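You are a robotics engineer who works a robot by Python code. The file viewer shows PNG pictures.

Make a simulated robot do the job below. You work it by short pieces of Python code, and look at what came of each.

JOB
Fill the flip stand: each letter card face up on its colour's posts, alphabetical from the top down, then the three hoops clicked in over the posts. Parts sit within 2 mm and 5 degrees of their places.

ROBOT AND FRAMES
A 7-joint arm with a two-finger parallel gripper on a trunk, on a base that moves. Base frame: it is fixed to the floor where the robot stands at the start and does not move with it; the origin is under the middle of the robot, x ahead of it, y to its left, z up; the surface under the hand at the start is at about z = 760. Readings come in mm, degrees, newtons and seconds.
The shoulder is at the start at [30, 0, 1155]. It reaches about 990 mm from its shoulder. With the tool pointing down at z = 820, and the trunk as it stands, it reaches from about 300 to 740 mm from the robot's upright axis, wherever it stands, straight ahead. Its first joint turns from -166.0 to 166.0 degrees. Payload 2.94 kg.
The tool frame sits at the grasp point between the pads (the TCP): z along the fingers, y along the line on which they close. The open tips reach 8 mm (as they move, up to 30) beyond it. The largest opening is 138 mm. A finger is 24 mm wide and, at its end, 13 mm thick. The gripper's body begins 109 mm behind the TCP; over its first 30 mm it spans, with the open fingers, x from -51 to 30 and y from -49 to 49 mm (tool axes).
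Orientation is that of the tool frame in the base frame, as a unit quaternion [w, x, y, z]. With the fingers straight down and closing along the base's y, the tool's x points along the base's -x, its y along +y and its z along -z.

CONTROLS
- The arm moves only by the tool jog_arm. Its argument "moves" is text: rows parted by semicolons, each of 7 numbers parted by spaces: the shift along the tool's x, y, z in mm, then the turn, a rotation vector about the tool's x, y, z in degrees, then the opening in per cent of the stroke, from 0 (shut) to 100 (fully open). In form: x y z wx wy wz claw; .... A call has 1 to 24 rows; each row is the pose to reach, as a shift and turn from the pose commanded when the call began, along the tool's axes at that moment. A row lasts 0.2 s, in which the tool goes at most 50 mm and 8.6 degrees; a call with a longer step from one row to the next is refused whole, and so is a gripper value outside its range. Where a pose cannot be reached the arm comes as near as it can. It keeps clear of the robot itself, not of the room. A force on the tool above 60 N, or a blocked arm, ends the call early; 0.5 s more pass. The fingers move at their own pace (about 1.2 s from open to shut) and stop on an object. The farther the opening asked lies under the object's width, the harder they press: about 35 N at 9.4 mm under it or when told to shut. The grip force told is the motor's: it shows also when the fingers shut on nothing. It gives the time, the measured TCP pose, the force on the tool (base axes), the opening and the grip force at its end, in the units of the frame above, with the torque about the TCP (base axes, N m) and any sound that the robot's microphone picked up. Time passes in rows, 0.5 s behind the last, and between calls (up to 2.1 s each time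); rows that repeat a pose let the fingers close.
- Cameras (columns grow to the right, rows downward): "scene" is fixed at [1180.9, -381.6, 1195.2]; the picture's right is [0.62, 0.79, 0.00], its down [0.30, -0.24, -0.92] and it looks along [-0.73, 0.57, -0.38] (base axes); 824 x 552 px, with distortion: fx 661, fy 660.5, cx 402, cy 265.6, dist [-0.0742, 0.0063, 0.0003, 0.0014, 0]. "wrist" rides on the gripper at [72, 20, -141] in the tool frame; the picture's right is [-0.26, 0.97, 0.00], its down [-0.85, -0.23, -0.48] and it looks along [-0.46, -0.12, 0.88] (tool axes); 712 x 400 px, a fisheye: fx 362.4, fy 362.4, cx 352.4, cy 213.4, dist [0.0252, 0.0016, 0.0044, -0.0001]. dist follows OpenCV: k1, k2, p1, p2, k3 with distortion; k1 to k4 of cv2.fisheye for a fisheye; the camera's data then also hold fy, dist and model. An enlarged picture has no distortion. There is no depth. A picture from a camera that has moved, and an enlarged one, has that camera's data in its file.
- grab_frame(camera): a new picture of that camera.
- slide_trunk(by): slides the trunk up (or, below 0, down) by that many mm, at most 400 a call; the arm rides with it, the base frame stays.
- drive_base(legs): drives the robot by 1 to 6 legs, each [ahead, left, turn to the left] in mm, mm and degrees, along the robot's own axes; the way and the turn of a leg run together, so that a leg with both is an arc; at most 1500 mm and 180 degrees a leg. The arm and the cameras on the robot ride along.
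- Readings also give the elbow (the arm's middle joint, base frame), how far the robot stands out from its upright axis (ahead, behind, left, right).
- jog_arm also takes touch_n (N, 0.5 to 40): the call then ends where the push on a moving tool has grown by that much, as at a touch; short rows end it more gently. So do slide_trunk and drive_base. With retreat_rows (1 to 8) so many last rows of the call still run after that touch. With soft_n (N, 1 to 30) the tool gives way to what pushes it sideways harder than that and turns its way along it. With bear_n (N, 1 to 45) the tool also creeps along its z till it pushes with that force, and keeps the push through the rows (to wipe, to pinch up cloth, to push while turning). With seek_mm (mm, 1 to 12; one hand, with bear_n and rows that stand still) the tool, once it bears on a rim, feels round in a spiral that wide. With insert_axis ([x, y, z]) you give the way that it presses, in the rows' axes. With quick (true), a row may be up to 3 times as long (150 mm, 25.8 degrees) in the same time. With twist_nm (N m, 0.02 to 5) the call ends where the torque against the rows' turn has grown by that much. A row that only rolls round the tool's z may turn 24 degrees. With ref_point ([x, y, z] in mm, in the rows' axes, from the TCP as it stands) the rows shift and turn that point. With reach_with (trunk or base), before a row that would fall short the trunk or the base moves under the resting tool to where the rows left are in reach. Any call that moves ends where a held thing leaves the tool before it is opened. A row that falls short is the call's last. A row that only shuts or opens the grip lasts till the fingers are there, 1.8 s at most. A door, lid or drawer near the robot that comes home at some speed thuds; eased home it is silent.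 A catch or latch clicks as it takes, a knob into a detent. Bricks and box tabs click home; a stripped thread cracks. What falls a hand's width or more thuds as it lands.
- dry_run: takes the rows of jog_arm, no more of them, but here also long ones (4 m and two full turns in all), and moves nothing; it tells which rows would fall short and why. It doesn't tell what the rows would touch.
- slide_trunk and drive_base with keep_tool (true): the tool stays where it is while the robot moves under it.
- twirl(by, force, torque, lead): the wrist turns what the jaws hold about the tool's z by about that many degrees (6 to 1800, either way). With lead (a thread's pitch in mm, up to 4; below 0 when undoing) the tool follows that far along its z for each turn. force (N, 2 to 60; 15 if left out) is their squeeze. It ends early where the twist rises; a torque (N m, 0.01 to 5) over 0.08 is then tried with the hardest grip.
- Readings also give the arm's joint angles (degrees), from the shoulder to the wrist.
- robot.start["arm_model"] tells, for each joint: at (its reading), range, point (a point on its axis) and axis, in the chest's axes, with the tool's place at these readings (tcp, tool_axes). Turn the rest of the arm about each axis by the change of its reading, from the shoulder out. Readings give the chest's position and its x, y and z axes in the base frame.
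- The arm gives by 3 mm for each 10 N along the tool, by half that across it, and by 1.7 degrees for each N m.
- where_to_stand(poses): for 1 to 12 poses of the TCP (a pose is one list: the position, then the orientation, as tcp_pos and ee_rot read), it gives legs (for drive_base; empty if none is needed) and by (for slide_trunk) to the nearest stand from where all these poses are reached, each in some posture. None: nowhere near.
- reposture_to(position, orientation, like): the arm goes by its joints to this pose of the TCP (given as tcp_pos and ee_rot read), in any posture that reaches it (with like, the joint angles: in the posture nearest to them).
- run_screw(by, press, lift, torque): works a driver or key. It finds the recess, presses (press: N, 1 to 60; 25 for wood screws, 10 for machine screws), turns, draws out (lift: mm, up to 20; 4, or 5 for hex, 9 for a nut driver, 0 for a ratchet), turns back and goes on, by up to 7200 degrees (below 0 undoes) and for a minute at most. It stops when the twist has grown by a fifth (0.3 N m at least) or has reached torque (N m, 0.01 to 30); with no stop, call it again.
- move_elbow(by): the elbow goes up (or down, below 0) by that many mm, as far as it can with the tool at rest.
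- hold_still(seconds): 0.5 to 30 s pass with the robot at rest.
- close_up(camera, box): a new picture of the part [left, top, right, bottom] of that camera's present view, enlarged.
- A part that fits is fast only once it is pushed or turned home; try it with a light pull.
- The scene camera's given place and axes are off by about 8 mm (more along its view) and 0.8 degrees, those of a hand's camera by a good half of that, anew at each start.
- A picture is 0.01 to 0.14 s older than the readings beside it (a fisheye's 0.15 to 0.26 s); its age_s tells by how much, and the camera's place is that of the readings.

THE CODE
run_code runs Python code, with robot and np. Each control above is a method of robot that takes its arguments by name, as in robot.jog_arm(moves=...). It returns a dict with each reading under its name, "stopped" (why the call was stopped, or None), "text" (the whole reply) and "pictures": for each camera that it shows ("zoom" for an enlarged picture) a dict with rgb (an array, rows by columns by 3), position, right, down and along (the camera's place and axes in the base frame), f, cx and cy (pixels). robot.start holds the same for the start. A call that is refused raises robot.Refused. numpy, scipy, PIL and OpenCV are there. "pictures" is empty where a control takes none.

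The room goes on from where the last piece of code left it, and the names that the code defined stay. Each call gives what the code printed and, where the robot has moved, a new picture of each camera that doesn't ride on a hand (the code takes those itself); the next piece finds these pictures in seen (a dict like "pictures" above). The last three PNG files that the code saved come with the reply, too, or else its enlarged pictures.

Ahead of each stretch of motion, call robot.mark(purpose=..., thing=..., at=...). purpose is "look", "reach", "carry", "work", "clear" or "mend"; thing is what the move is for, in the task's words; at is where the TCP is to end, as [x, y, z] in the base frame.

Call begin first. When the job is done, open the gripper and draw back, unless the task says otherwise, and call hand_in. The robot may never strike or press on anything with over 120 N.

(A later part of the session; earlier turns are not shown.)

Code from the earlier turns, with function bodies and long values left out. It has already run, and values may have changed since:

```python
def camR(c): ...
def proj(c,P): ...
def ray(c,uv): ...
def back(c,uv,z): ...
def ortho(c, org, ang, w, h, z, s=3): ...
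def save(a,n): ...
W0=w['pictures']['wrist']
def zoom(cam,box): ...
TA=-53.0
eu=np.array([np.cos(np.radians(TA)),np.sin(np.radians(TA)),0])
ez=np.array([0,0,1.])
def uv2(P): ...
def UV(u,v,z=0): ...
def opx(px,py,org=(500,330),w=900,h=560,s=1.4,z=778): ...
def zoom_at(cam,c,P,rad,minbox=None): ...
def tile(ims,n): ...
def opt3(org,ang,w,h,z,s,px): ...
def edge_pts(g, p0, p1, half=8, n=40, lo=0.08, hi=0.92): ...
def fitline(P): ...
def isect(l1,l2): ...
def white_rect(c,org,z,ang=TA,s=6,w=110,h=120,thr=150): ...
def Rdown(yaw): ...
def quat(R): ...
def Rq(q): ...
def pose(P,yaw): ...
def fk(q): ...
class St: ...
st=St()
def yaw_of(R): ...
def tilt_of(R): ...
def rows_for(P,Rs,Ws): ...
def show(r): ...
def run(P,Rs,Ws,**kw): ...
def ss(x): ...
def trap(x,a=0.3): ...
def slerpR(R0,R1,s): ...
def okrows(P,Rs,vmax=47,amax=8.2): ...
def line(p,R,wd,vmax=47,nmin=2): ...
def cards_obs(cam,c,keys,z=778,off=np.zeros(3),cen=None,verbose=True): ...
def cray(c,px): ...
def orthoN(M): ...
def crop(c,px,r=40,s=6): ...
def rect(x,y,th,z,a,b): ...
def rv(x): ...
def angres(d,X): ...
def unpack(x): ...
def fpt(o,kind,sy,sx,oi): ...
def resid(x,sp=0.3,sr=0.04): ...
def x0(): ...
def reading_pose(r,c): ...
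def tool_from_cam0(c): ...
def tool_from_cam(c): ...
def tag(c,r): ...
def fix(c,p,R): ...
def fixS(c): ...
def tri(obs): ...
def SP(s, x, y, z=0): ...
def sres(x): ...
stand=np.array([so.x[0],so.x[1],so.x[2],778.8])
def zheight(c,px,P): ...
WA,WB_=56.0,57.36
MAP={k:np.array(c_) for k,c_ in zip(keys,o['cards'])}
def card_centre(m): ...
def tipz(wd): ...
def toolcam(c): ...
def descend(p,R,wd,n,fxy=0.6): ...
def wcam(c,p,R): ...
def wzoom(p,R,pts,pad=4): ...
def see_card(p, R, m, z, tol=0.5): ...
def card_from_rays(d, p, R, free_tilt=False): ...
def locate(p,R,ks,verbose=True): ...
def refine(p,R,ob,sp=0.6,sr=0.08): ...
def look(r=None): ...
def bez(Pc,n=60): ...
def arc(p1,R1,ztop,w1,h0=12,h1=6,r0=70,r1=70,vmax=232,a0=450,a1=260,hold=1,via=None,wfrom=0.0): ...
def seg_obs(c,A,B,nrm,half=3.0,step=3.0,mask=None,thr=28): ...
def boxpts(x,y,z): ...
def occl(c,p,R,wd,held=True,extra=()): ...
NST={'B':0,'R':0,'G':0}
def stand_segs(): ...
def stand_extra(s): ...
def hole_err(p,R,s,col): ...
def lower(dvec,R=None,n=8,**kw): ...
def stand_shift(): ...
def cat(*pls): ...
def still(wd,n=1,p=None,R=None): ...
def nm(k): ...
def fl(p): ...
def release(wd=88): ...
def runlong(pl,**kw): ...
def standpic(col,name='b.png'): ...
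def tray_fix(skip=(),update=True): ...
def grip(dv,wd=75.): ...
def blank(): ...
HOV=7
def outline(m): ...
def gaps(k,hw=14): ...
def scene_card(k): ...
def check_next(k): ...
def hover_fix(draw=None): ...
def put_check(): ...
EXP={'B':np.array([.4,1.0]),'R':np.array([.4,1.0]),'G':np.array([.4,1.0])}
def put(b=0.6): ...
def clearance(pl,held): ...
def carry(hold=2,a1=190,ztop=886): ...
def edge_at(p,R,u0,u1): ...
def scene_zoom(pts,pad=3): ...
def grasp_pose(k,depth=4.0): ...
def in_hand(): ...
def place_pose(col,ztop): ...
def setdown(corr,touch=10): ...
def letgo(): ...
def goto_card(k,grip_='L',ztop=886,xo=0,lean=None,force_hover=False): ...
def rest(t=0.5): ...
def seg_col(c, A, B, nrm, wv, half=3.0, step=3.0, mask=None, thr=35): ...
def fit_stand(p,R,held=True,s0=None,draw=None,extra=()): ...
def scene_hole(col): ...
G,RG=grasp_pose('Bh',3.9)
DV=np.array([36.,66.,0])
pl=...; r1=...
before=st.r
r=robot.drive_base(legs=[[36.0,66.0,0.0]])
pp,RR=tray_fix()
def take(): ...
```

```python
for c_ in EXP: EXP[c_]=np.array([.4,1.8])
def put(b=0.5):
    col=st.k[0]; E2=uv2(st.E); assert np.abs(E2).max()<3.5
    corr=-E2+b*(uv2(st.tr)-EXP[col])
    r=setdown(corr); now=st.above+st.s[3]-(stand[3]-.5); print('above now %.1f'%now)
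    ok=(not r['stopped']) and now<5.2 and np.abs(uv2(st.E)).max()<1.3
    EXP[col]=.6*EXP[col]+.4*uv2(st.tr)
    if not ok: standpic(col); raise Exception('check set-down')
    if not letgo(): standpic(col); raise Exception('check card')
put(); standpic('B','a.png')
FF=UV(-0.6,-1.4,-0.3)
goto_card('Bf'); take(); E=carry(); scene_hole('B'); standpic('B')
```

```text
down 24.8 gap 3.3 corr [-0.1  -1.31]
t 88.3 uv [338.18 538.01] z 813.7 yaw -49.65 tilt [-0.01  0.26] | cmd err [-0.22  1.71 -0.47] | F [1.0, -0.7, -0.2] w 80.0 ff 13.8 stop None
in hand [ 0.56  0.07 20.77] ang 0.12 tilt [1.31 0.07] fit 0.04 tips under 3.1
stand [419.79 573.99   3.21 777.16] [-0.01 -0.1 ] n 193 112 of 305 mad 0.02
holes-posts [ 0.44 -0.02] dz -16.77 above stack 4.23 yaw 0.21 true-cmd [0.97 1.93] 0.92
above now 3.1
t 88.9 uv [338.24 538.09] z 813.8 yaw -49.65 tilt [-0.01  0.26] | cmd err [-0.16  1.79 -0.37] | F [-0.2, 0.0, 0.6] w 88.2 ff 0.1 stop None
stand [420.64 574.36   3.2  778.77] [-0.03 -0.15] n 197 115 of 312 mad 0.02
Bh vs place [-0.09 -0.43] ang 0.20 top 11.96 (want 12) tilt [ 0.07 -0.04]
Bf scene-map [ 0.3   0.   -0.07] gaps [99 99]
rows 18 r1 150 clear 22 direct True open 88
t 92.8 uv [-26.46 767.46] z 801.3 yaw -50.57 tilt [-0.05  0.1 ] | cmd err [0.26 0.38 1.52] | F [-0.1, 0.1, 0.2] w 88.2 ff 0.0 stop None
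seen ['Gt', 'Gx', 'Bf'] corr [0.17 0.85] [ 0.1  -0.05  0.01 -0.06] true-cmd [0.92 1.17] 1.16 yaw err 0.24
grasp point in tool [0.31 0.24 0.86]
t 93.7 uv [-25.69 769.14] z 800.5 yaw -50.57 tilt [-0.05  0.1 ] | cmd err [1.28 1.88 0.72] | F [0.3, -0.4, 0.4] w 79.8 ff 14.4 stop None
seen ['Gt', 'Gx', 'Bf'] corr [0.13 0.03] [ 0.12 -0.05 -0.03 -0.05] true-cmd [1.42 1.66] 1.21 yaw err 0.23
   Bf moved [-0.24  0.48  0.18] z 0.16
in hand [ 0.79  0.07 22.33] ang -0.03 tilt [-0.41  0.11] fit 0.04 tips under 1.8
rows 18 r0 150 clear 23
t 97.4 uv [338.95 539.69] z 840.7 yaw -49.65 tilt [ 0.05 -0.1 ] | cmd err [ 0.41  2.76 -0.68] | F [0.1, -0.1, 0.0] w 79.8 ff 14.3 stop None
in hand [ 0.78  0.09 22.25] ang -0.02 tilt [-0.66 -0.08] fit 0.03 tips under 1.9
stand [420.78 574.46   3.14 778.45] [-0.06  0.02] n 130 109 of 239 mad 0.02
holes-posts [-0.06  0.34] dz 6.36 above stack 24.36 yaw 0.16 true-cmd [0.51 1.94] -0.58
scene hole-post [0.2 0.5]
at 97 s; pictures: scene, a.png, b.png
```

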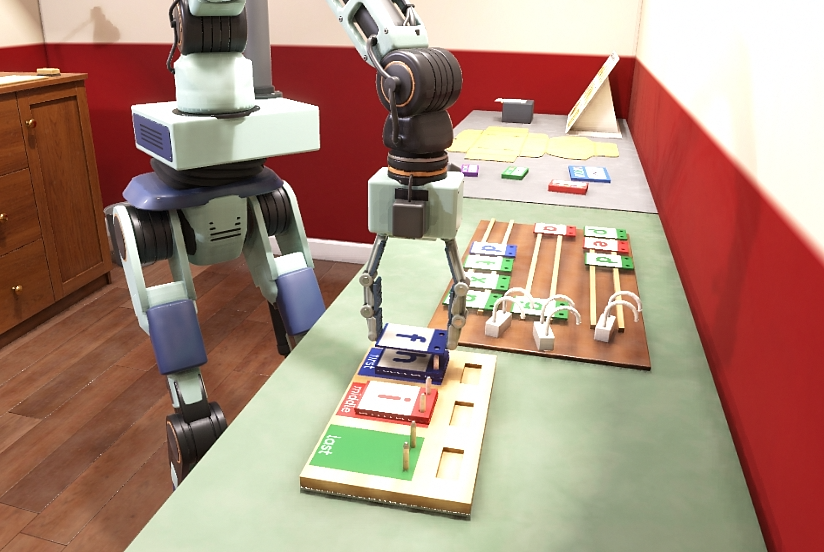

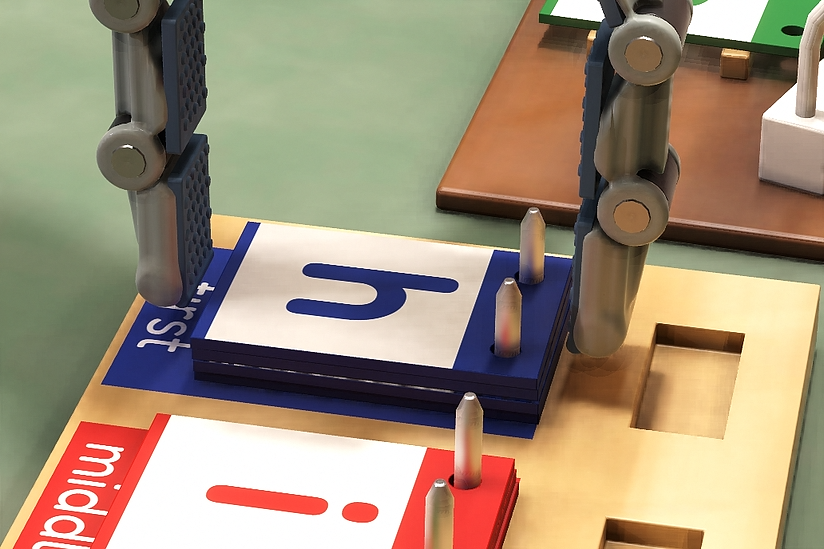

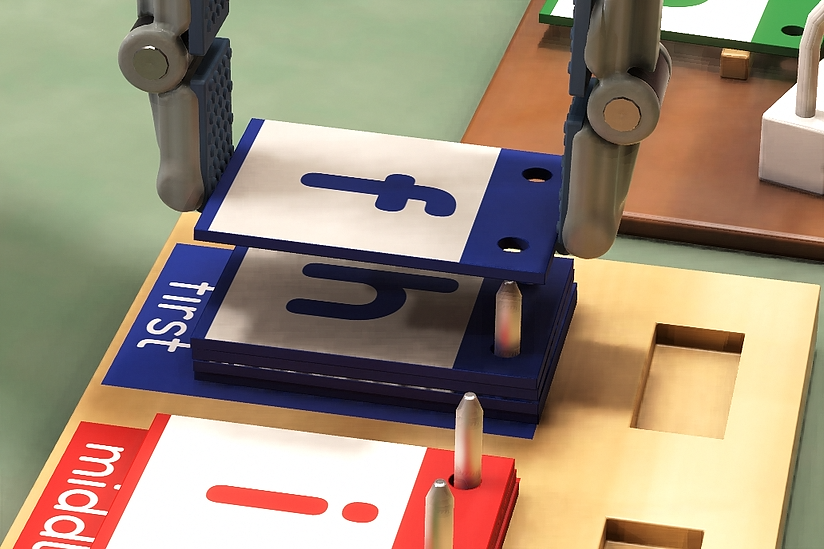

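```python
put(); standpic('B','a.png')
FF=UV(-0.8,-1.4,-0.5)
goto_card('Bd'); take(); E=carry(); scene_hole('B'); standpic('B')
```

```text
down 23.1 gap 1.9 corr [ 0.01 -0.3 ]
t 99.5 uv [338.66 538.65] z 816.4 yaw -49.65 tilt [ 0.05 -0.1 ] | cmd err [ 0.12  2.02 -1.92] | F [-0.5, -0.8, -0.4] w 79.8 ff 14.3 stop None
in hand [ 0.78  0.09 22.27] ang -0.03 tilt [-0.65 -0.01] fit 0.03 tips under 1.9
stand [420.49 573.68   3.17 776.55] [-0.04 -0.  ] n 191 110 of 301 mad 0.02
holes-posts [-0.27 -0.25] dz -15.43 above stack 2.57 yaw 0.13 true-cmd [0.31 1.63] 0.68
above now 0.8
t 100.1 uv [338.66 538.65] z 816.4 yaw -49.65 tilt [ 0.05 -0.1 ] | cmd err [ 0.12  2.02 -1.92] | F [0.0, -0.2, -0.1] w 88.3 ff 0.0 stop None
stand [420.56 573.72   3.17 777.23] [-0.05 -0.01] n 199 110 of 309 mad 0.03
Bf vs place [-0.15 -0.38] ang 0.29 top 14.95 (want 15) tilt [0.05 0.02]
Bd scene-map [ 0.17  0.19 -0.04] gaps [99 99]
rows 18 r1 150 clear 21 direct True open 88
t 103.9 uv [-95.32 574.06] z 799.7 yaw -49.65 tilt [ 0.11 -0.2 ] | cmd err [1.24 2.07 0.12] | F [-0.1, 0.0, 0.7] w 88.3 ff 0.0 stop None
seen ['Bd', 'Gt', 'Gx', 'Gd'] corr [ 0.32 -1.23] [ 2.31  0.02  0.05 -0.07] true-cmd [2.25 1.02] 2.32 yaw err 0.27
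grasp point in tool [1.42 0.47 1.82]
t 104.8 uv [-95.72 573.36] z 800.6 yaw -50.05 tilt [-0.05 -0.15] | cmd err [2.   1.07 1.02] | F [0.5, 0.9, -0.2] w 80.2 ff 13.2 stop None
seen ['Bd', 'Gt', 'Gx', 'Gd'] corr [0.11 0.04] [-0.02 -0.04  0.01 -0.05] true-cmd [2.12 1.06] 0.88 yaw err -0.22
in hand [-0.06  0.08 21.7 ] ang 0.26 tilt [-0.26 -0.03] fit 0.07 tips under 2.4
rows 18 r0 150 clear 23
t 108.5 uv [339.63 539.43] z 838.3 yaw -50.05 tilt [ 0.01 -0.26] | cmd err [ 1.83  2.48 -2.26] | F [-0.2, -0.5, 0.1] w 80.2 ff 14.0 stop None
in hand [-0.04  0.08 21.67] ang 0.27 tilt [-0.34 -0.08] fit 0.02 tips under 2.5
stand [421.23 574.71   3.22 778.21] [-0.01 -0.02] n 131 108 of 239 mad 0.02
holes-posts [0.27 0.14] dz 5.58 above stack 20.58 yaw -0.05 true-cmd [0.69 1.66] -1.32
scene hole-post [0.85 0.15]
at 109 s; pictures: scene, a.png, b.png
```

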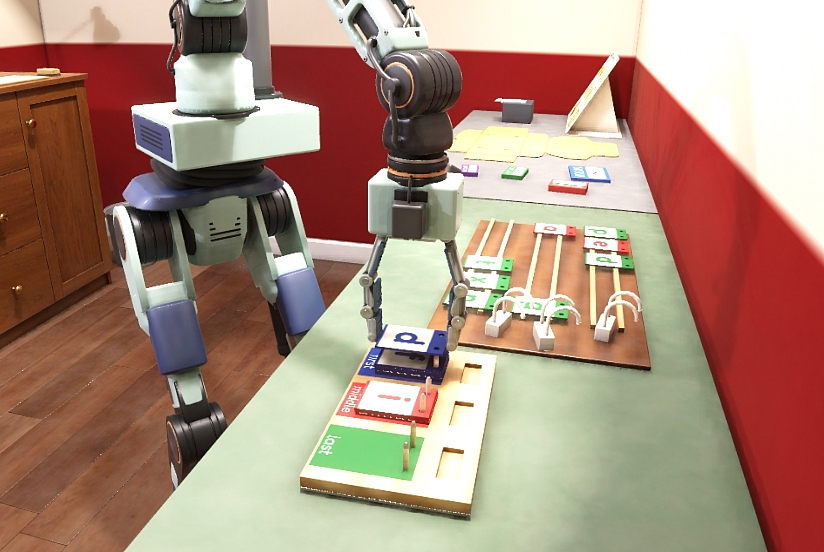

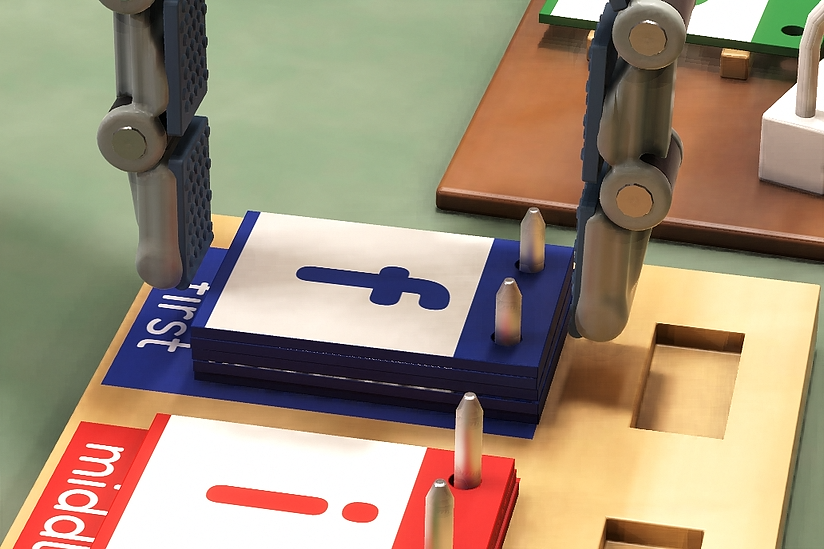

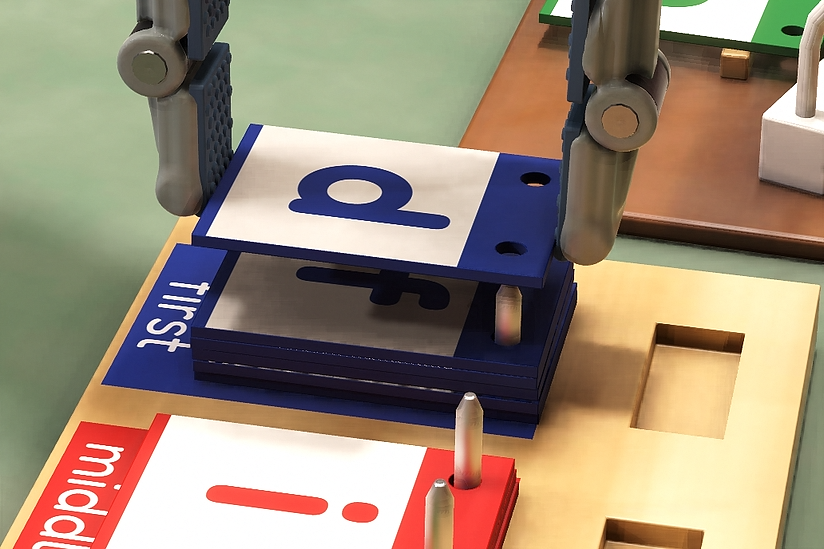

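```python
def setdown(corr,touch=10):
    col=st.k[0]; gap=max(st.under,0)+(0.0 if NST[col] else 0.3)
    dz=st.above-0.4*st.tr[2]-gap
    print('down',round(dz,1),'gap',round(gap,1),'corr',np.round(corr,2))
    r=lower(np.r_[UV(*corr)[:2],-dz],R=rv([0,0,-st.ye*(abs(st.ye)>.6)])@st.R,n=8 if dz>26 else 6,touch_n=touch)
    hover_fix(); return r
put(); standpic('B','a.png')
FF=UV(-1.2,-1.3,-0.7)
goto_card('Re'); take(); E=carry(); scene_hole('R'); standpic('R')
```

```text
down 18.7 gap 2.5 corr [-0.18 -0.19]
t 110.0 uv [338.31 539.17] z 820.5 yaw -50.05 tilt [-0.05 -0.15] | cmd err [ 0.68  2.42 -1.4 ] | F [0.3, -0.5, -0.8] w 80.2 ff 13.9 stop None
in hand [-0.05  0.08 21.69] ang 0.26 tilt [-0.32 -0.03] fit 0.03 tips under 2.4
stand [420.88 573.64   3.17 776.01] [-0.07  0.05] n 191 117 of 308 mad 0.02
holes-posts [0.08 0.58] dz -10.29 above stack 4.71 yaw -0.04 true-cmd [0.68 2.31] 1.52
above now 2.4
t 110.6 uv [338.23 539.23] z 820.5 yaw -50.05 tilt [ 0.01 -0.26] | cmd err [ 0.6   2.48 -1.4 ] | F [0.6, 0.4, 0.0] w 88.3 ff 0.3 stop None
stand [421.16 573.99   3.18 777.98] [ 0.04 -0.  ] n 197 114 of 311 mad 0.03
Bd vs place [-0.09  0.37] ang -0.02 top 17.81 (want 18) tilt [ 0.02 -0.04]
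Re scene-map [ 0.61  0.14 -0.01] gaps [99 99]
rows 20 r1 150 clear 22 direct True open 88
t 114.7 uv [-180.84  767.47] z 799.4 yaw -53.85 tilt [-0.26  0.  ] | cmd err [0.32 1.32 0.02] | F [-0.2, -0.1, -0.4] w 88.3 ff 0.0 stop None
seen ['Ra', 'Re', 'Gd'] corr [-0.04  0.42] [ 3.55 -0.03  0.   -0.08] true-cmd [0.87 1.27] 3.57 yaw err 0.17
   Ra moved [-0.18 -0.21  0.04] z -0.26
grasp point in tool [-0.34  0.04  2.87]
t 115.9 uv [-180.32  767.83] z 800.6 yaw -53.85 tilt [-0.15  0.05] | cmd err [0.58 1.65 1.22] | F [0.5, 0.1, 1.3] w 80.0 ff 13.9 stop None
seen ['Ra', 'Re', 'Gd'] corr [ 1.23 -0.02] [ 0.14 -0.01 -0.01 -0.01] true-cmd [2.16 1.46] 1.2 yaw err 0.18
   Re moved [0.97 0.24 0.1 ] z 0.18
in hand [ 0.2   0.06 21.77] ang 0.04 tilt [ 0.1  -0.03] fit 0.12 tips under 2.3
rows 22 r0 150 clear 23
t 120.4 uv [422.96 544.  ] z 840.6 yaw -49.90 tilt [0.05 0.15] | cmd err [0.94 2.47 0.12] | F [-0.5, 0.7, -0.3] w 80.0 ff 13.8 stop None
in hand [ 0.2   0.05 21.8 ] ang 0.03 tilt [ 0.2  -0.24] fit 0.11 tips under 2.2
stand [420.98 573.84   3.23 777.83] [-0.   -0.12] n 163 104 of 267 mad 0.02
holes-posts [0.81 1.11] dz 8.05 above stack 29.05 yaw -0.15 true-cmd [1.04 2.52] 1.07
scene hole-post [0.8  0.75]
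at 120 s; pictures: scene, a.png, b.png
```

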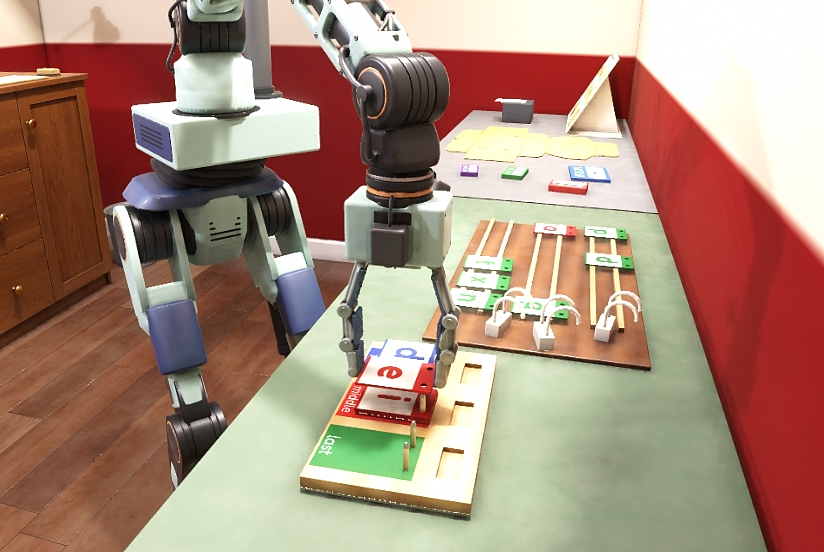

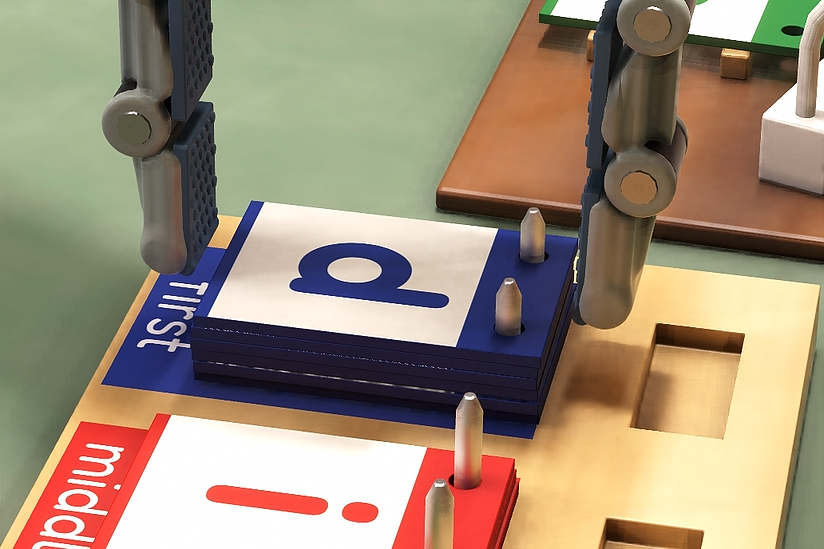

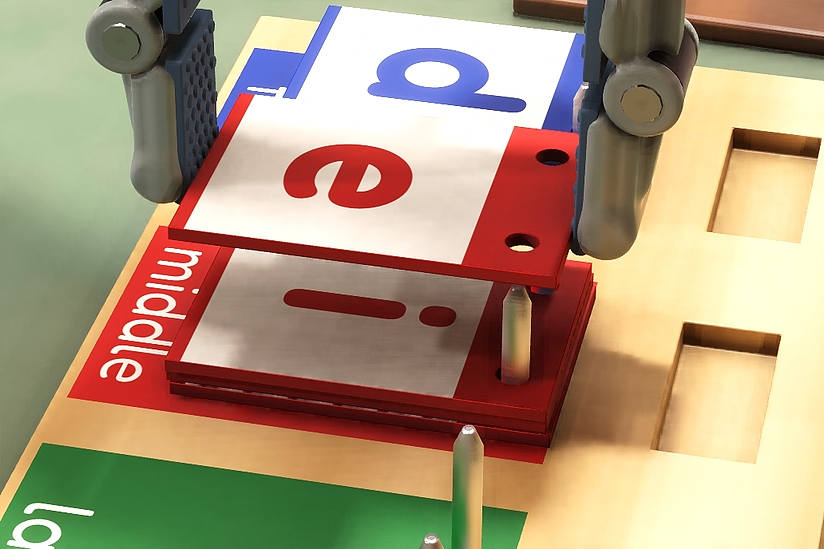

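```python
put(); standpic('R','a.png')
FF=UV(-1.5,-1.3,-0.8)
goto_card('Gx'); take(); E=carry(); scene_hole('G'); standpic('G')
```

```text
down 26.4 gap 2.2 corr [-0.49 -0.75]
t 122.3 uv [421.58 543.66] z 814.2 yaw -49.90 tilt [0.05 0.15] | cmd err [0.05 2.89 0.1 ] | F [-0.5, -0.3, 0.6] w 80.0 ff 14.1 stop None
in hand [ 0.19  0.02 21.91] ang 0.02 tilt [ 0.2  -0.23] fit 0.06 tips under 2.1
stand [420.52 574.31   3.21 776.58] [-0.01 -0.08] n 168 105 of 273 mad 0.03
holes-posts [ 0.08 -0.02] dz -17.50 above stack 3.50 yaw -0.13 true-cmd [0.79 2.17] 2.02
above now 1.8
t 122.9 uv [421.58 543.66] z 814.4 yaw -49.90 tilt [-0.01  0.26] | cmd err [0.05 2.89 0.3 ] | F [0.0, 0.0, 0.0] w 88.6 ff 0.2 stop None
stand [420.51 574.15   3.2  778.36] [-0.04 -0.13] n 172 103 of 275 mad 0.02
Re vs place [0.14 0.16] ang 0.00 top 12.02 (want 12) tilt [ 0.08 -0.1 ]
Gx scene-map [-0.2   0.13  0.  ] gaps [99 99]
rows 16 r1 150 clear 20 direct True open 88
t 126.2 uv [ 51.02 579.49] z 799.1 yaw -51.08 tilt [0. 0.] | cmd err [ 1.05  1.79 -0.18] | F [0.2, 0.1, 0.5] w 88.6 ff 0.1 stop None
seen ['Gx', 'Gn'] corr [-0.38 -0.07] [ 2.48 -0.02 -0.01 -0.02] true-cmd [0.35 1.44] 2.35 yaw err 0.19
grasp point in tool [-1.15 -0.17  1.55]
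t 127.4 uv [ 51.2  579.73] z 799.9 yaw -51.08 tilt [0. 0.] | cmd err [0.31 2.14 0.62] | F [-0.2, 0.0, -0.6] w 80.5 ff 13.7 stop None
seen ['Gx', 'Gn'] corr [ 0.28 -0.33] [ 0.54 -0.01 -0.01 -0.04] true-cmd [0.52 1.31] 0.63 yaw err 0.22
in hand [-0.01  0.03 21.36] ang -0.02 tilt [ 0.06 -0.06] fit 0.1 tips under 2.7
rows 18 r0 150 clear 17
t 131.1 uv [506.13 548.69] z 839.7 yaw -50.05 tilt [0.1  0.05] | cmd err [ 0.45  2.57 -0.43] | F [-0.5, 0.5, -0.5] w 80.5 ff 14.0 stop None
in hand [ 0.    0.02 21.35] ang -0.04 tilt [-0.01 -0.12] fit 0.12 tips under 2.7
stand [420.95 573.8    3.19 778.42] [-0.05 -0.01] n 137 54 of 191 mad 0.03
holes-posts [0.21 1.16] dz 6.72 above stack 36.72 yaw -0.29 true-cmd [0.38 2.63] -0.22
scene hole-post [-0.85  0.75]
at 131 s; pictures: scene, a.png, b.png
```

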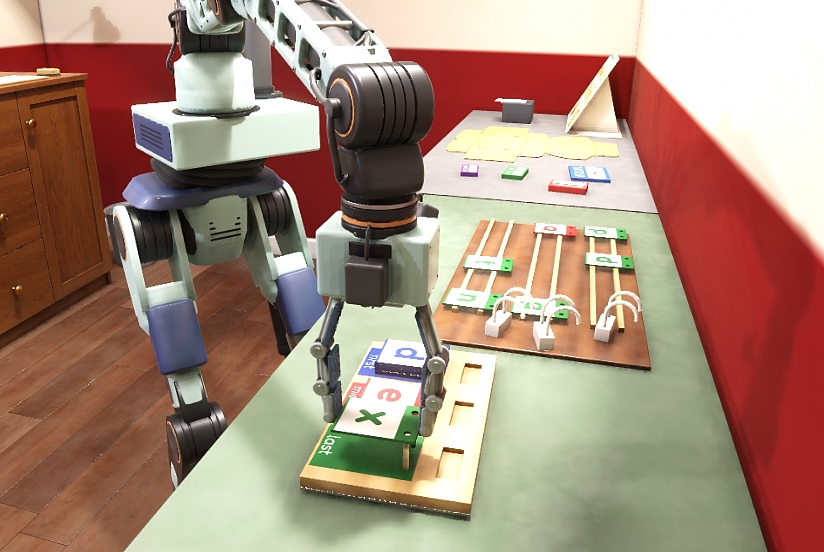

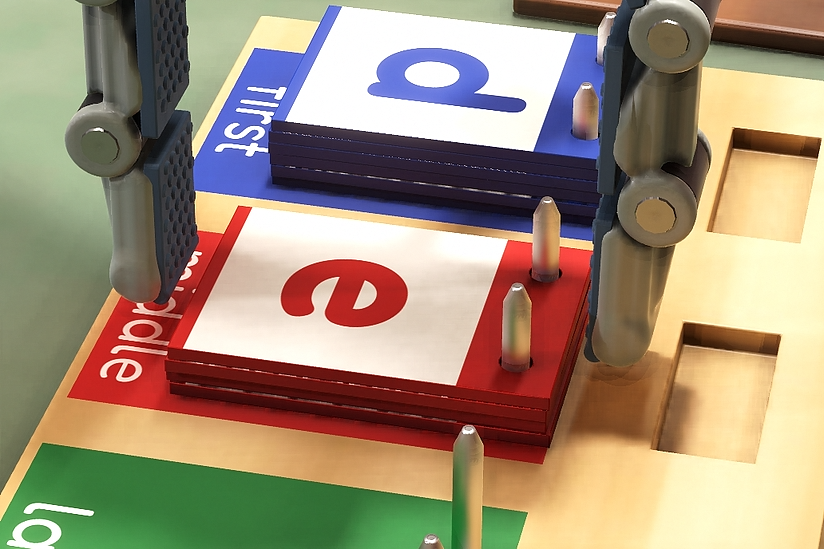

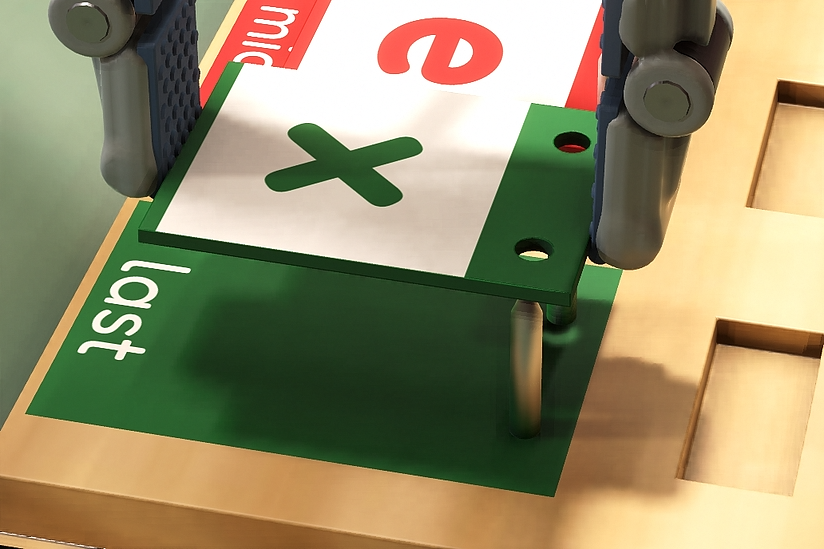

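```python
EXP['G']=np.array([.5,2.1])
put(); standpic('G','a.png')
FF=UV(-1.1,-1.3,-0.8)
goto_card('Gt'); take(); E=carry(); scene_hole('G'); standpic('G')
```

```text
down 33.8 gap 3.0 corr [-0.27 -0.89]
t 133.1 uv [505.33 547.79] z 805.0 yaw -50.05 tilt [0. 0.] | cmd err [-0.09  2.56 -1.35] | F [0.2, -0.1, 0.2] w 80.5 ff 14.2 stop None
in hand [-0.01  0.02 21.35] ang -0.03 tilt [ 0.03 -0.13] fit 0.12 tips under 2.7
stand [420.22 573.36   3.16 777.4 ] [-0.09 -0.02] n 138 40 of 178 mad 0.03
holes-posts [0.28 0.3 ] dz -26.27 above stack 3.73 yaw -0.27 true-cmd [0.71 2.67] 0.57
above now 2.8
t 133.7 uv [505.48 547.67] z 805.2 yaw -49.44 tilt [0.1  0.05] | cmd err [ 0.07  2.44 -1.15] | F [-0.5, 0.3, -0.6] w 88.3 ff 0.0 stop None
stand [420.56 573.86   3.24 777.86] [-0.07  0.01] n 139 40 of 179 mad 0.03
Gx vs place [0.02 0.18] ang 0.16 top 2.87 (want 3) tilt [-0.01 -0.08]
Gt scene-map [ 0.01  0.09 -0.03] gaps [99 99]
rows 20 r1 150 clear 23 direct True open 88
t 138.0 uv [-24.09 576.36] z 799.3 yaw -49.95 tilt [-0.1  -0.05] | cmd err [2.64 2.46 0.02] | F [-0.5, -1.0, 0.4] w 88.3 ff 0.2 stop None
seen ['Gt', 'Gn'] corr [-0.57  0.36] [ 0.4  -0.02 -0.01 -0.1 ] true-cmd [2.05 2.06] 0.66 yaw err 0.07
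grasp point in tool [ 0.99 -0.72 -0.14]
t 138.7 uv [-25.26 573.98] z 799.7 yaw -49.95 tilt [-0.1  -0.05] | cmd err [2.24 0.7  0.42] | F [0.5, -0.1, -0.3] w 80.0 ff 13.9 stop None
seen ['Gt'] corr [0. 0.] [0. 0. 0. 0.] true-cmd [2.43 1.13] 0.45 yaw err 0.10
   Gt moved [ 0.68 -0.69  0.01] z -0.19
in hand [-0.09  0.05 21.17] ang 0.14 tilt [ 0.68 -0.08] fit 0.13 tips under 2.8
rows 20 r0 150 clear 22
t 142.8 uv [507.11 548.33] z 838.3 yaw -49.95 tilt [-0.1  -0.05] | cmd err [ 1.66  2.65 -1.3 ] | F [0.2, -0.4, 0.0] w 80.0 ff 13.7 stop None
in hand [-0.11  0.06 21.19] ang 0.12 tilt [ 0.59 -0.04] fit 0.11 tips under 2.8
stand [421.19 573.37   3.29 777.72] [-0.06 -0.01] n 138 49 of 187 mad 0.02
holes-posts [0.5  0.78] dz 6.67 above stack 33.67 yaw -0.16 true-cmd [0.99 2.65] -0.23
scene hole-post [0.6  0.75]
at 143 s; pictures: scene, a.png, b.png
```

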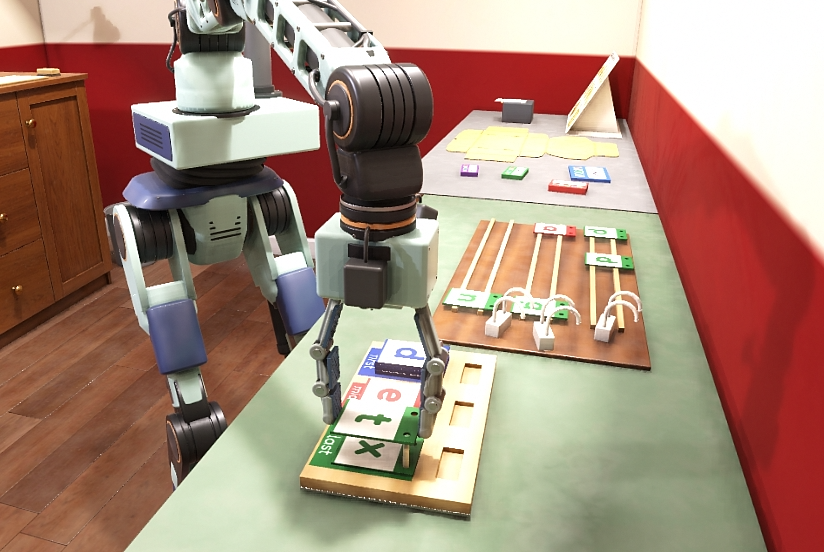

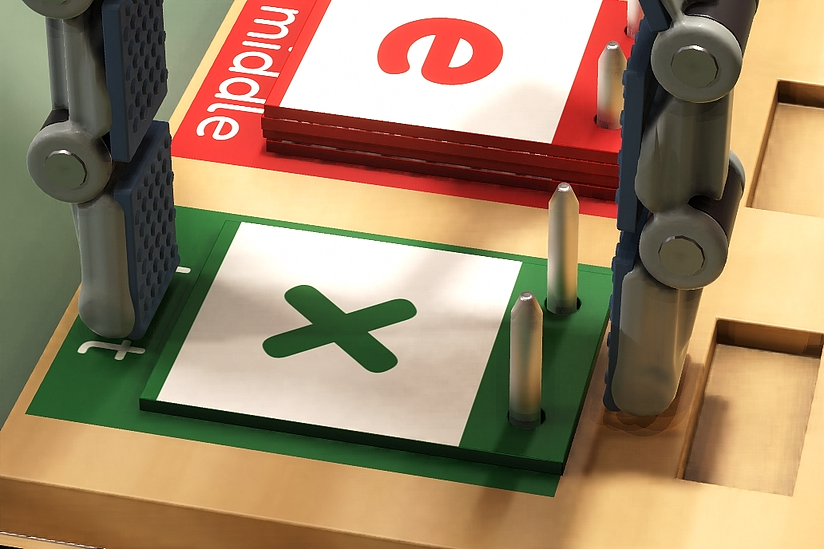

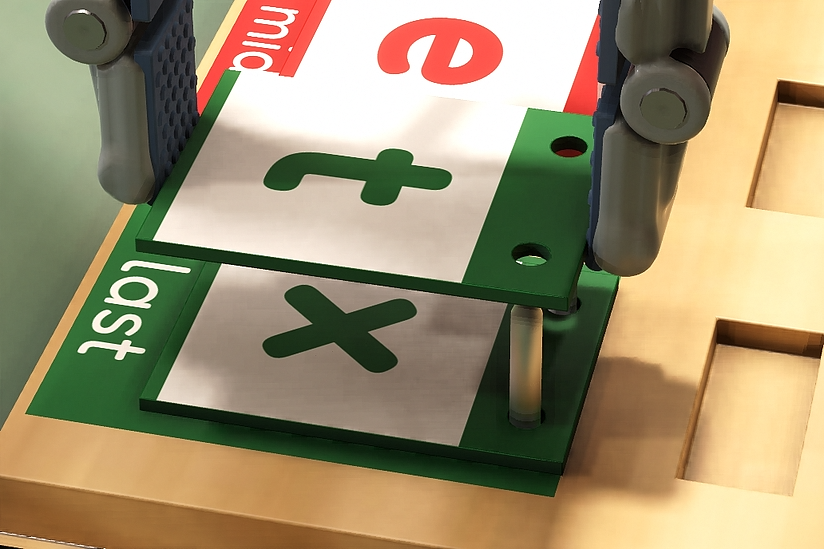

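```python
put(); standpic('G','a.png')
def runfit(pl):
    P,Rs,Ws=pl; cut=False
    while len(P)>24 and np.allclose(P[-1],P[-2]): P,Rs,Ws=P[:-1],Rs[:-1],Ws[:-1]; cut=True
    r=runlong((P,Rs,Ws))
    if cut: rest(0.5)
def goto_card(k,grip_='L',ztop=886,xo=0,lean=None,force_hover=False,a1=170,vmax=232):
    ok=check_next(k); g=gaps(k); r0=60 if st.k[0]=='B' else 110
    st.k=k; st.grip=grip_; st.gw=80 if grip_=='L' else 56; st.xo=xo; st.lean=np.eye(3) if lean is None else lean
    G,RG=grasp_pose(k,3.9)
    direct=ok and g.min()>=19.5 and grip_=='L' and not force_hover
    wd=(88 if g.min()>=19.5 else float(np.clip(80+(g.min()-13)*1.25,82.5,85))) if grip_=='L' else 66; st.direct=direct
    for r1 in (150,120,90,70,50,30,15,5):
        pl=arc(G+FF+(0 if direct else 11*ez),RG,ztop,wd,h0=25,h1=18 if direct else 6,r0=r0,r1=r1,a1=a1,vmax=vmax,hold=1 if direct else 2,wfrom=.2)
        if clearance(pl,False)>=15: break
    else: raise Exception('clearance')
    print('rows',len(pl[0]),'r1',r1,'clear %.0f'%clearance(pl,False),'direct',direct,'open',wd)
    robot.mark(purpose='reach',thing=nm(k),at=fl(G))
    runfit(pl); pp,RR=tray_fix(); st.pp,st.RR=pp,RR
    print('grasp point in tool',(grasp_pose(k,3.9)[0]-pp)@RR)
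FF=UV(-1.4,-1.3,-0.8)
goto_card('Gp','W',lean=rv(4*(rv([0,0,MAP['Gp'][2]])@eu)),a1=200,vmax=244); save(st.img['rgb'],'b.png')
```

```text
down 30.9 gap 2.8 corr [-0.3  -0.62]
t 144.8 uv [504.92 547.09] z 808.5 yaw -49.95 tilt [-0.1  -0.05] | cmd err [-0.22  2.04 -0.16] | F [0.1, -0.7, 0.5] w 80.0 ff 13.8 stop None
in hand [-0.11  0.06 21.17] ang 0.13 tilt [ 0.62 -0.08] fit 0.12 tips under 2.8
stand [420.4  573.96   3.23 777.87] [-0.07  0.02] n 138 38 of 176 mad 0.03
holes-posts [-0.48 -0.31] dz -23.35 above stack 3.65 yaw -0.15 true-cmd [0.29 2.19] 0.67
above now 3.2
t 145.4 uv [505.   547.03] z 808.5 yaw -49.95 tilt [-0.1  -0.05] | cmd err [-0.14  1.98 -0.16] | F [0.1, 0.1, 0.5] w 88.5 ff 0.2 stop None
stand [420.46 574.05   3.22 778.79] [-0.06 -0.02] n 140 40 of 180 mad 0.03
Gt vs place [-0.59  0.41] ang -0.31 top 5.79 (want 6) tilt [-0.04 -0.06]
Gp scene-map [0.75 0.19 0.03] gaps [15.2 99. ]
rows 25 r1 150 clear 23 direct False open 66
t 150.4 uv [-251.68  758.87] z 813.1 yaw 38.32 tilt [-0.12  4.13] | cmd err [-0.8  -0.57  0.11] | F [-0.8, 0.2, -0.2] w 66.4 ff 0.1 stop None
t 150.9 uv [-251.26  758.93] z 813.1 yaw 38.32 tilt [-0.19  4.27] | cmd err [-0.38 -0.51  0.11] | F [0.8, 1.1, -0.1] w 66.4 ff 0.2 stop None
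seen ['Gp', 'Gd'] corr [0.97 0.13] [ 0.22 -0.01  0.   -0.07] true-cmd [0.9  0.06] 0.43 yaw err -0.27
grasp point in tool [-0.43 -0.52 10.69]
at 151 s; pictures: scene, a.png, b.png
```

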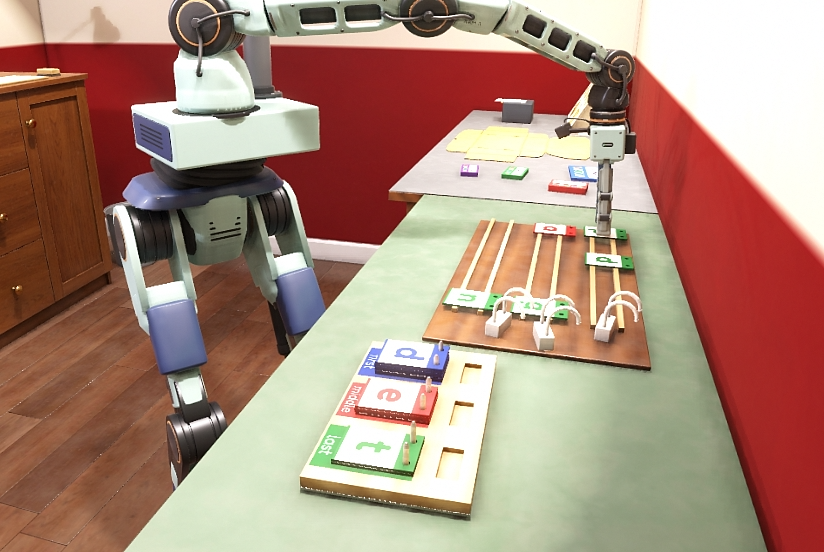

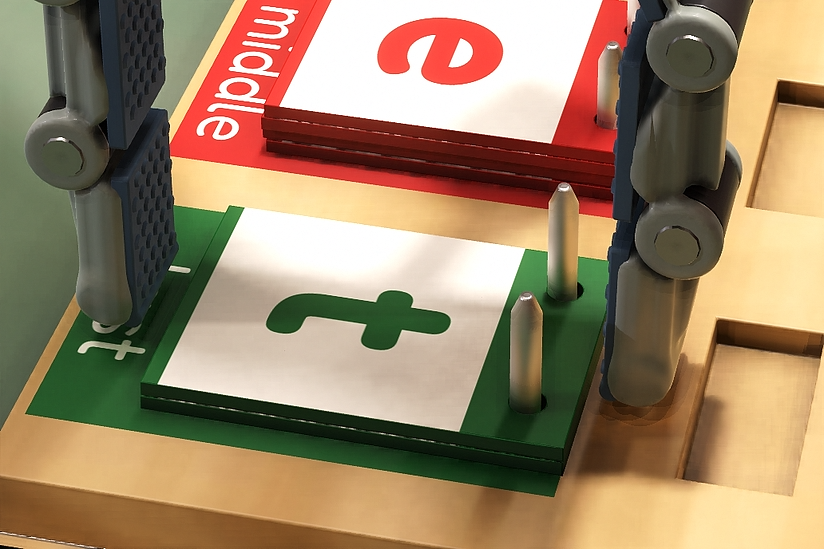

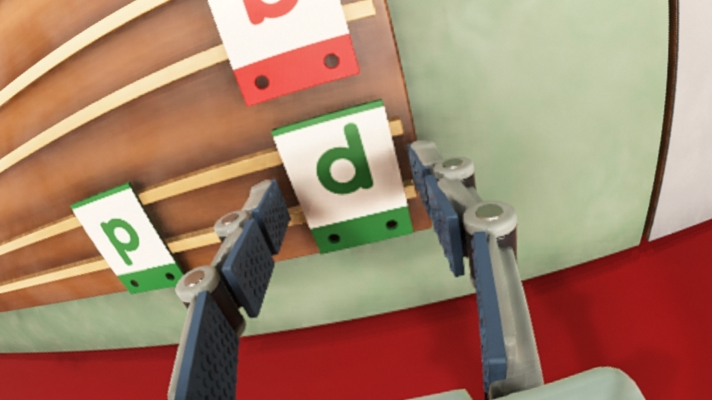

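```python
def carry(hold=2,a1=190,ztop=886,vmax=232):
    col=st.k[0]; PH,RH=place_pose(col,stand[3]+30+3+HOV); PH=PH-UV(*EXP[col])*.9
    fin=PH-ez*(30+HOV-3*NST[col]-3)
    for r0 in (150,120,90,70,50,30,15,5):
        pl=arc(PH,RH,ztop,st.w,h0=10,h1=5,r0=r0,r1=60 if col=='B' else 100,a1=a1,hold=hold,vmax=vmax)
        if clearance(pl,True)>=15: break
    else: raise Exception('clearance')
    print('rows',len(pl[0]),'r0',r0,'clear %.0f'%clearance(pl,True))
    robot.mark(purpose='carry',thing=nm(st.k),at=fl(fin))
    runfit(pl); return hover_fix()
take(); E=carry(vmax=244); scene_hole('G'); standpic('G'); save(st.img['rgb'],'a.png')
```

```text
t 152.1 uv [-250.05  760.03] z 802.1 yaw 38.32 tilt [-0.12  4.13] | cmd err [ 0.33 -0.65 -0.21] | F [0.8, 1.0, -0.4] w 66.4 ff 0.1 stop None
t 153.0 uv [-249.91  760.05] z 802.1 yaw 38.79 tilt [-0.1   4.23] | cmd err [ 0.47 -0.63 -0.21] | F [-0.1, -0.5, -0.1] w 56.2 ff 13.8 stop None
seen ['Gp', 'Gd'] corr [0.35 0.76] [ 0.82 -0.01 -0.03  0.  ] true-cmd [1.27 0.25] 0.35 yaw err 0.26
in hand [-4.52  0.02 24.5 ] ang -0.09 tilt [-0.07  0.05] fit 0.11 tips under 3.6
rows 24 r0 150 clear 23
t 158.1 uv [506.47 542.17] z 842.7 yaw 39.92 tilt [-0.03  4.2 ] | cmd err [ 0.54  2.95 -0.19] | F [0.0, -0.7, 0.8] w 56.2 ff 13.4 stop None
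in hand [-4.56 -0.   24.68] ang -0.05 tilt [ 0.   -0.12] fit 0.47 tips under 3.4
stand [421.14 573.75   3.16 778.38] [-0.08 -0.07] n 164 81 of 245 mad 0.02
holes-posts [0.1  0.99] dz 6.73 above stack 30.73 yaw -0.27 true-cmd [0.19 3.02] -0.02
scene hole-post None
at 158 s; pictures: scene, b.png, a.png
```

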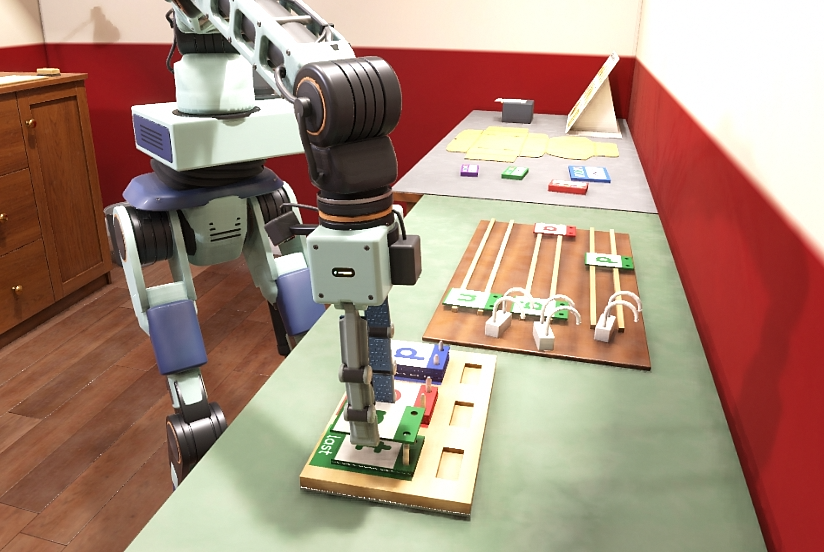

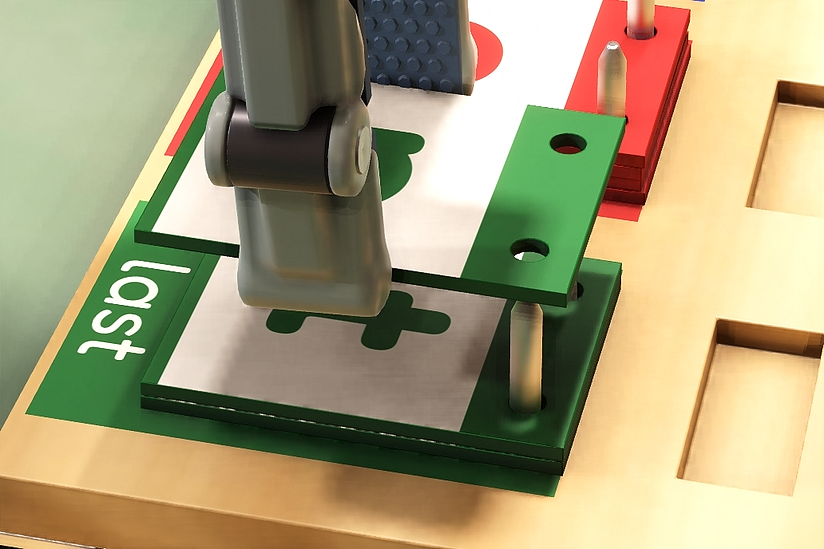

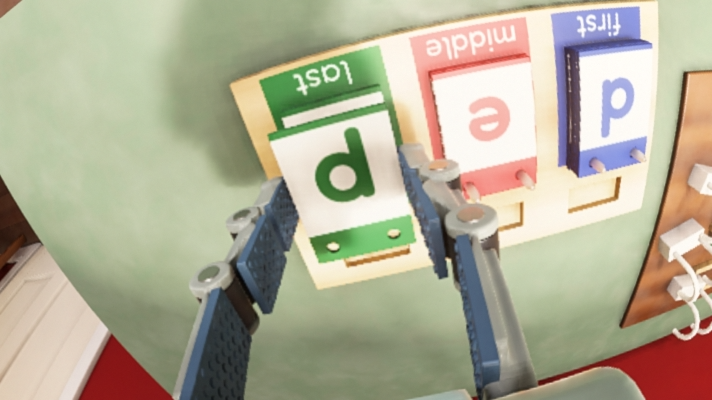

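```python
try: put()
except Exception as e: print('EXC',e)
standpic('G'); save(zoom('wrist',[220,60,480,300])['rgb'],'a.png')
```

```text
down 27.4 gap 3.4 corr [-0.23 -0.62]
t 160.0 uv [506.93 541.45] z 814.1 yaw 40.53 tilt [-0.45  4.08] | cmd err [ 1.23  2.85 -1.42] | F [-0.2, 0.3, -0.7] w 56.2 ff 14.0 stop None
EXC matmul: Input operand 0 does not have enough dimensions (has 0, gufunc core with signature (n?,k),(k,m?)->(n?,m?) requires 1)
at 160 s; pictures: scene, b.png, a.png
```

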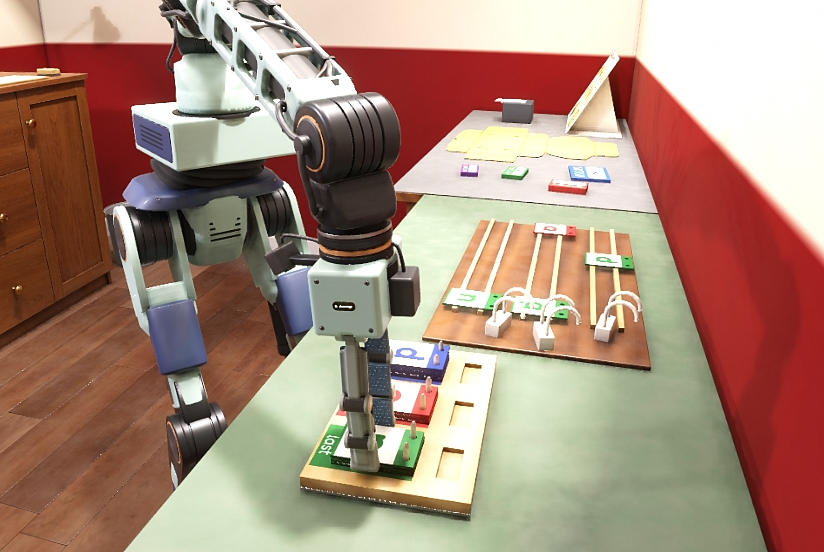

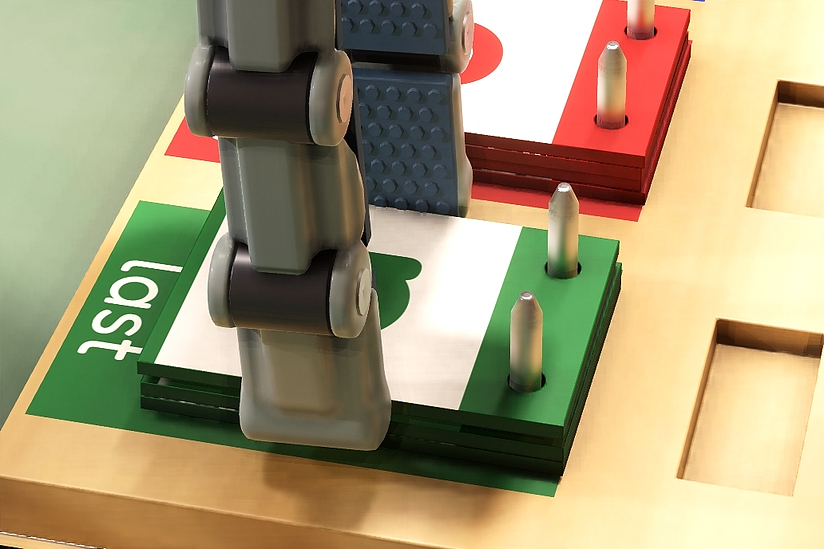

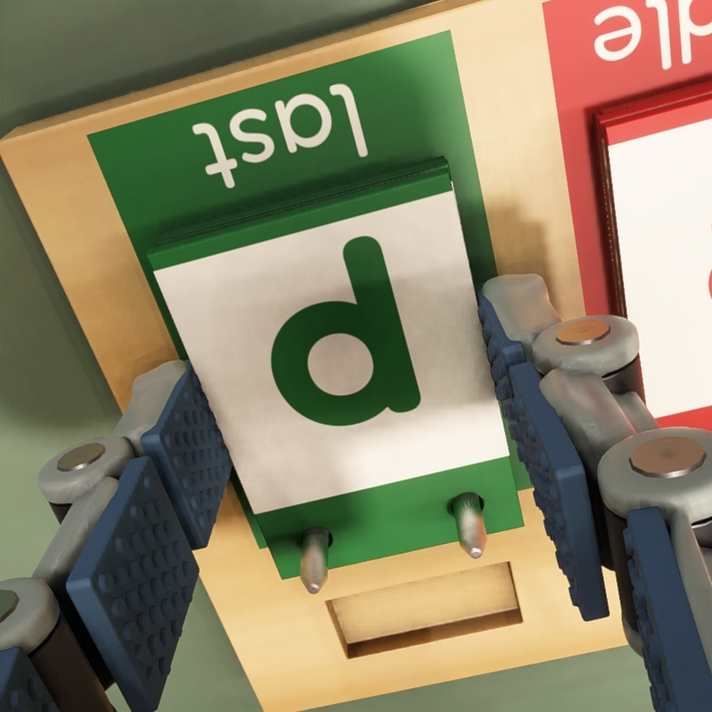

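```python
def see_card(p,R,m,z,tol=.5):
    P4=rect(m[0],m[1],np.radians(m[2]),z,WA+14,WB_+14); q=proj(wcam(W0,p,R),rect(m[0],m[1],np.radians(m[2]),z,WA,WB_))
    if q[:,0].min()<0 or q[:,1].min()<-15 or q[:,0].max()>712 or q[:,1].max()>400: return None
    zc=wzoom(p,R,P4)
    for thr in (125,95,150):
        try: r_=white_rect(zc,P4.mean(0),z,ang=TA+m[2],w=84,h=86,thr=thr)
        except Exception as e: continue
        if r_ is None: continue
        P=r_[0]; sd=np.linalg.norm(P-np.roll(P,-1,0),axis=1)
        if abs(sd[0]-sd[2])<tol and abs(sd[1]-sd[3])<tol and abs(sd[1]/sd[0]-1.0245)<.024*tol and r_[1]<(.08 if tol<1 else .14) and r_[2]>=14 and abs(sd[0]-56)<4:
            d=(P-zc['position'])@R; return d/np.linalg.norm(d,axis=1,keepdims=True)
    return None
ok=letgo(); standpic('G','a.png'); print(ok)
```

```text
t 160.8 uv [506.93 541.45] z 814.6 yaw 40.53 tilt [-0.45  4.08] | cmd err [ 1.23  2.85 -0.92] | F [-0.8, -0.6, 0.1] w 63.9 ff 0.1 stop None
stand [420.48 573.41   3.2  778.33] [-0.02 -0.06] n 145 80 of 225 mad 0.02
card not measured
False
at 161 s; pictures: scene, a.png
```

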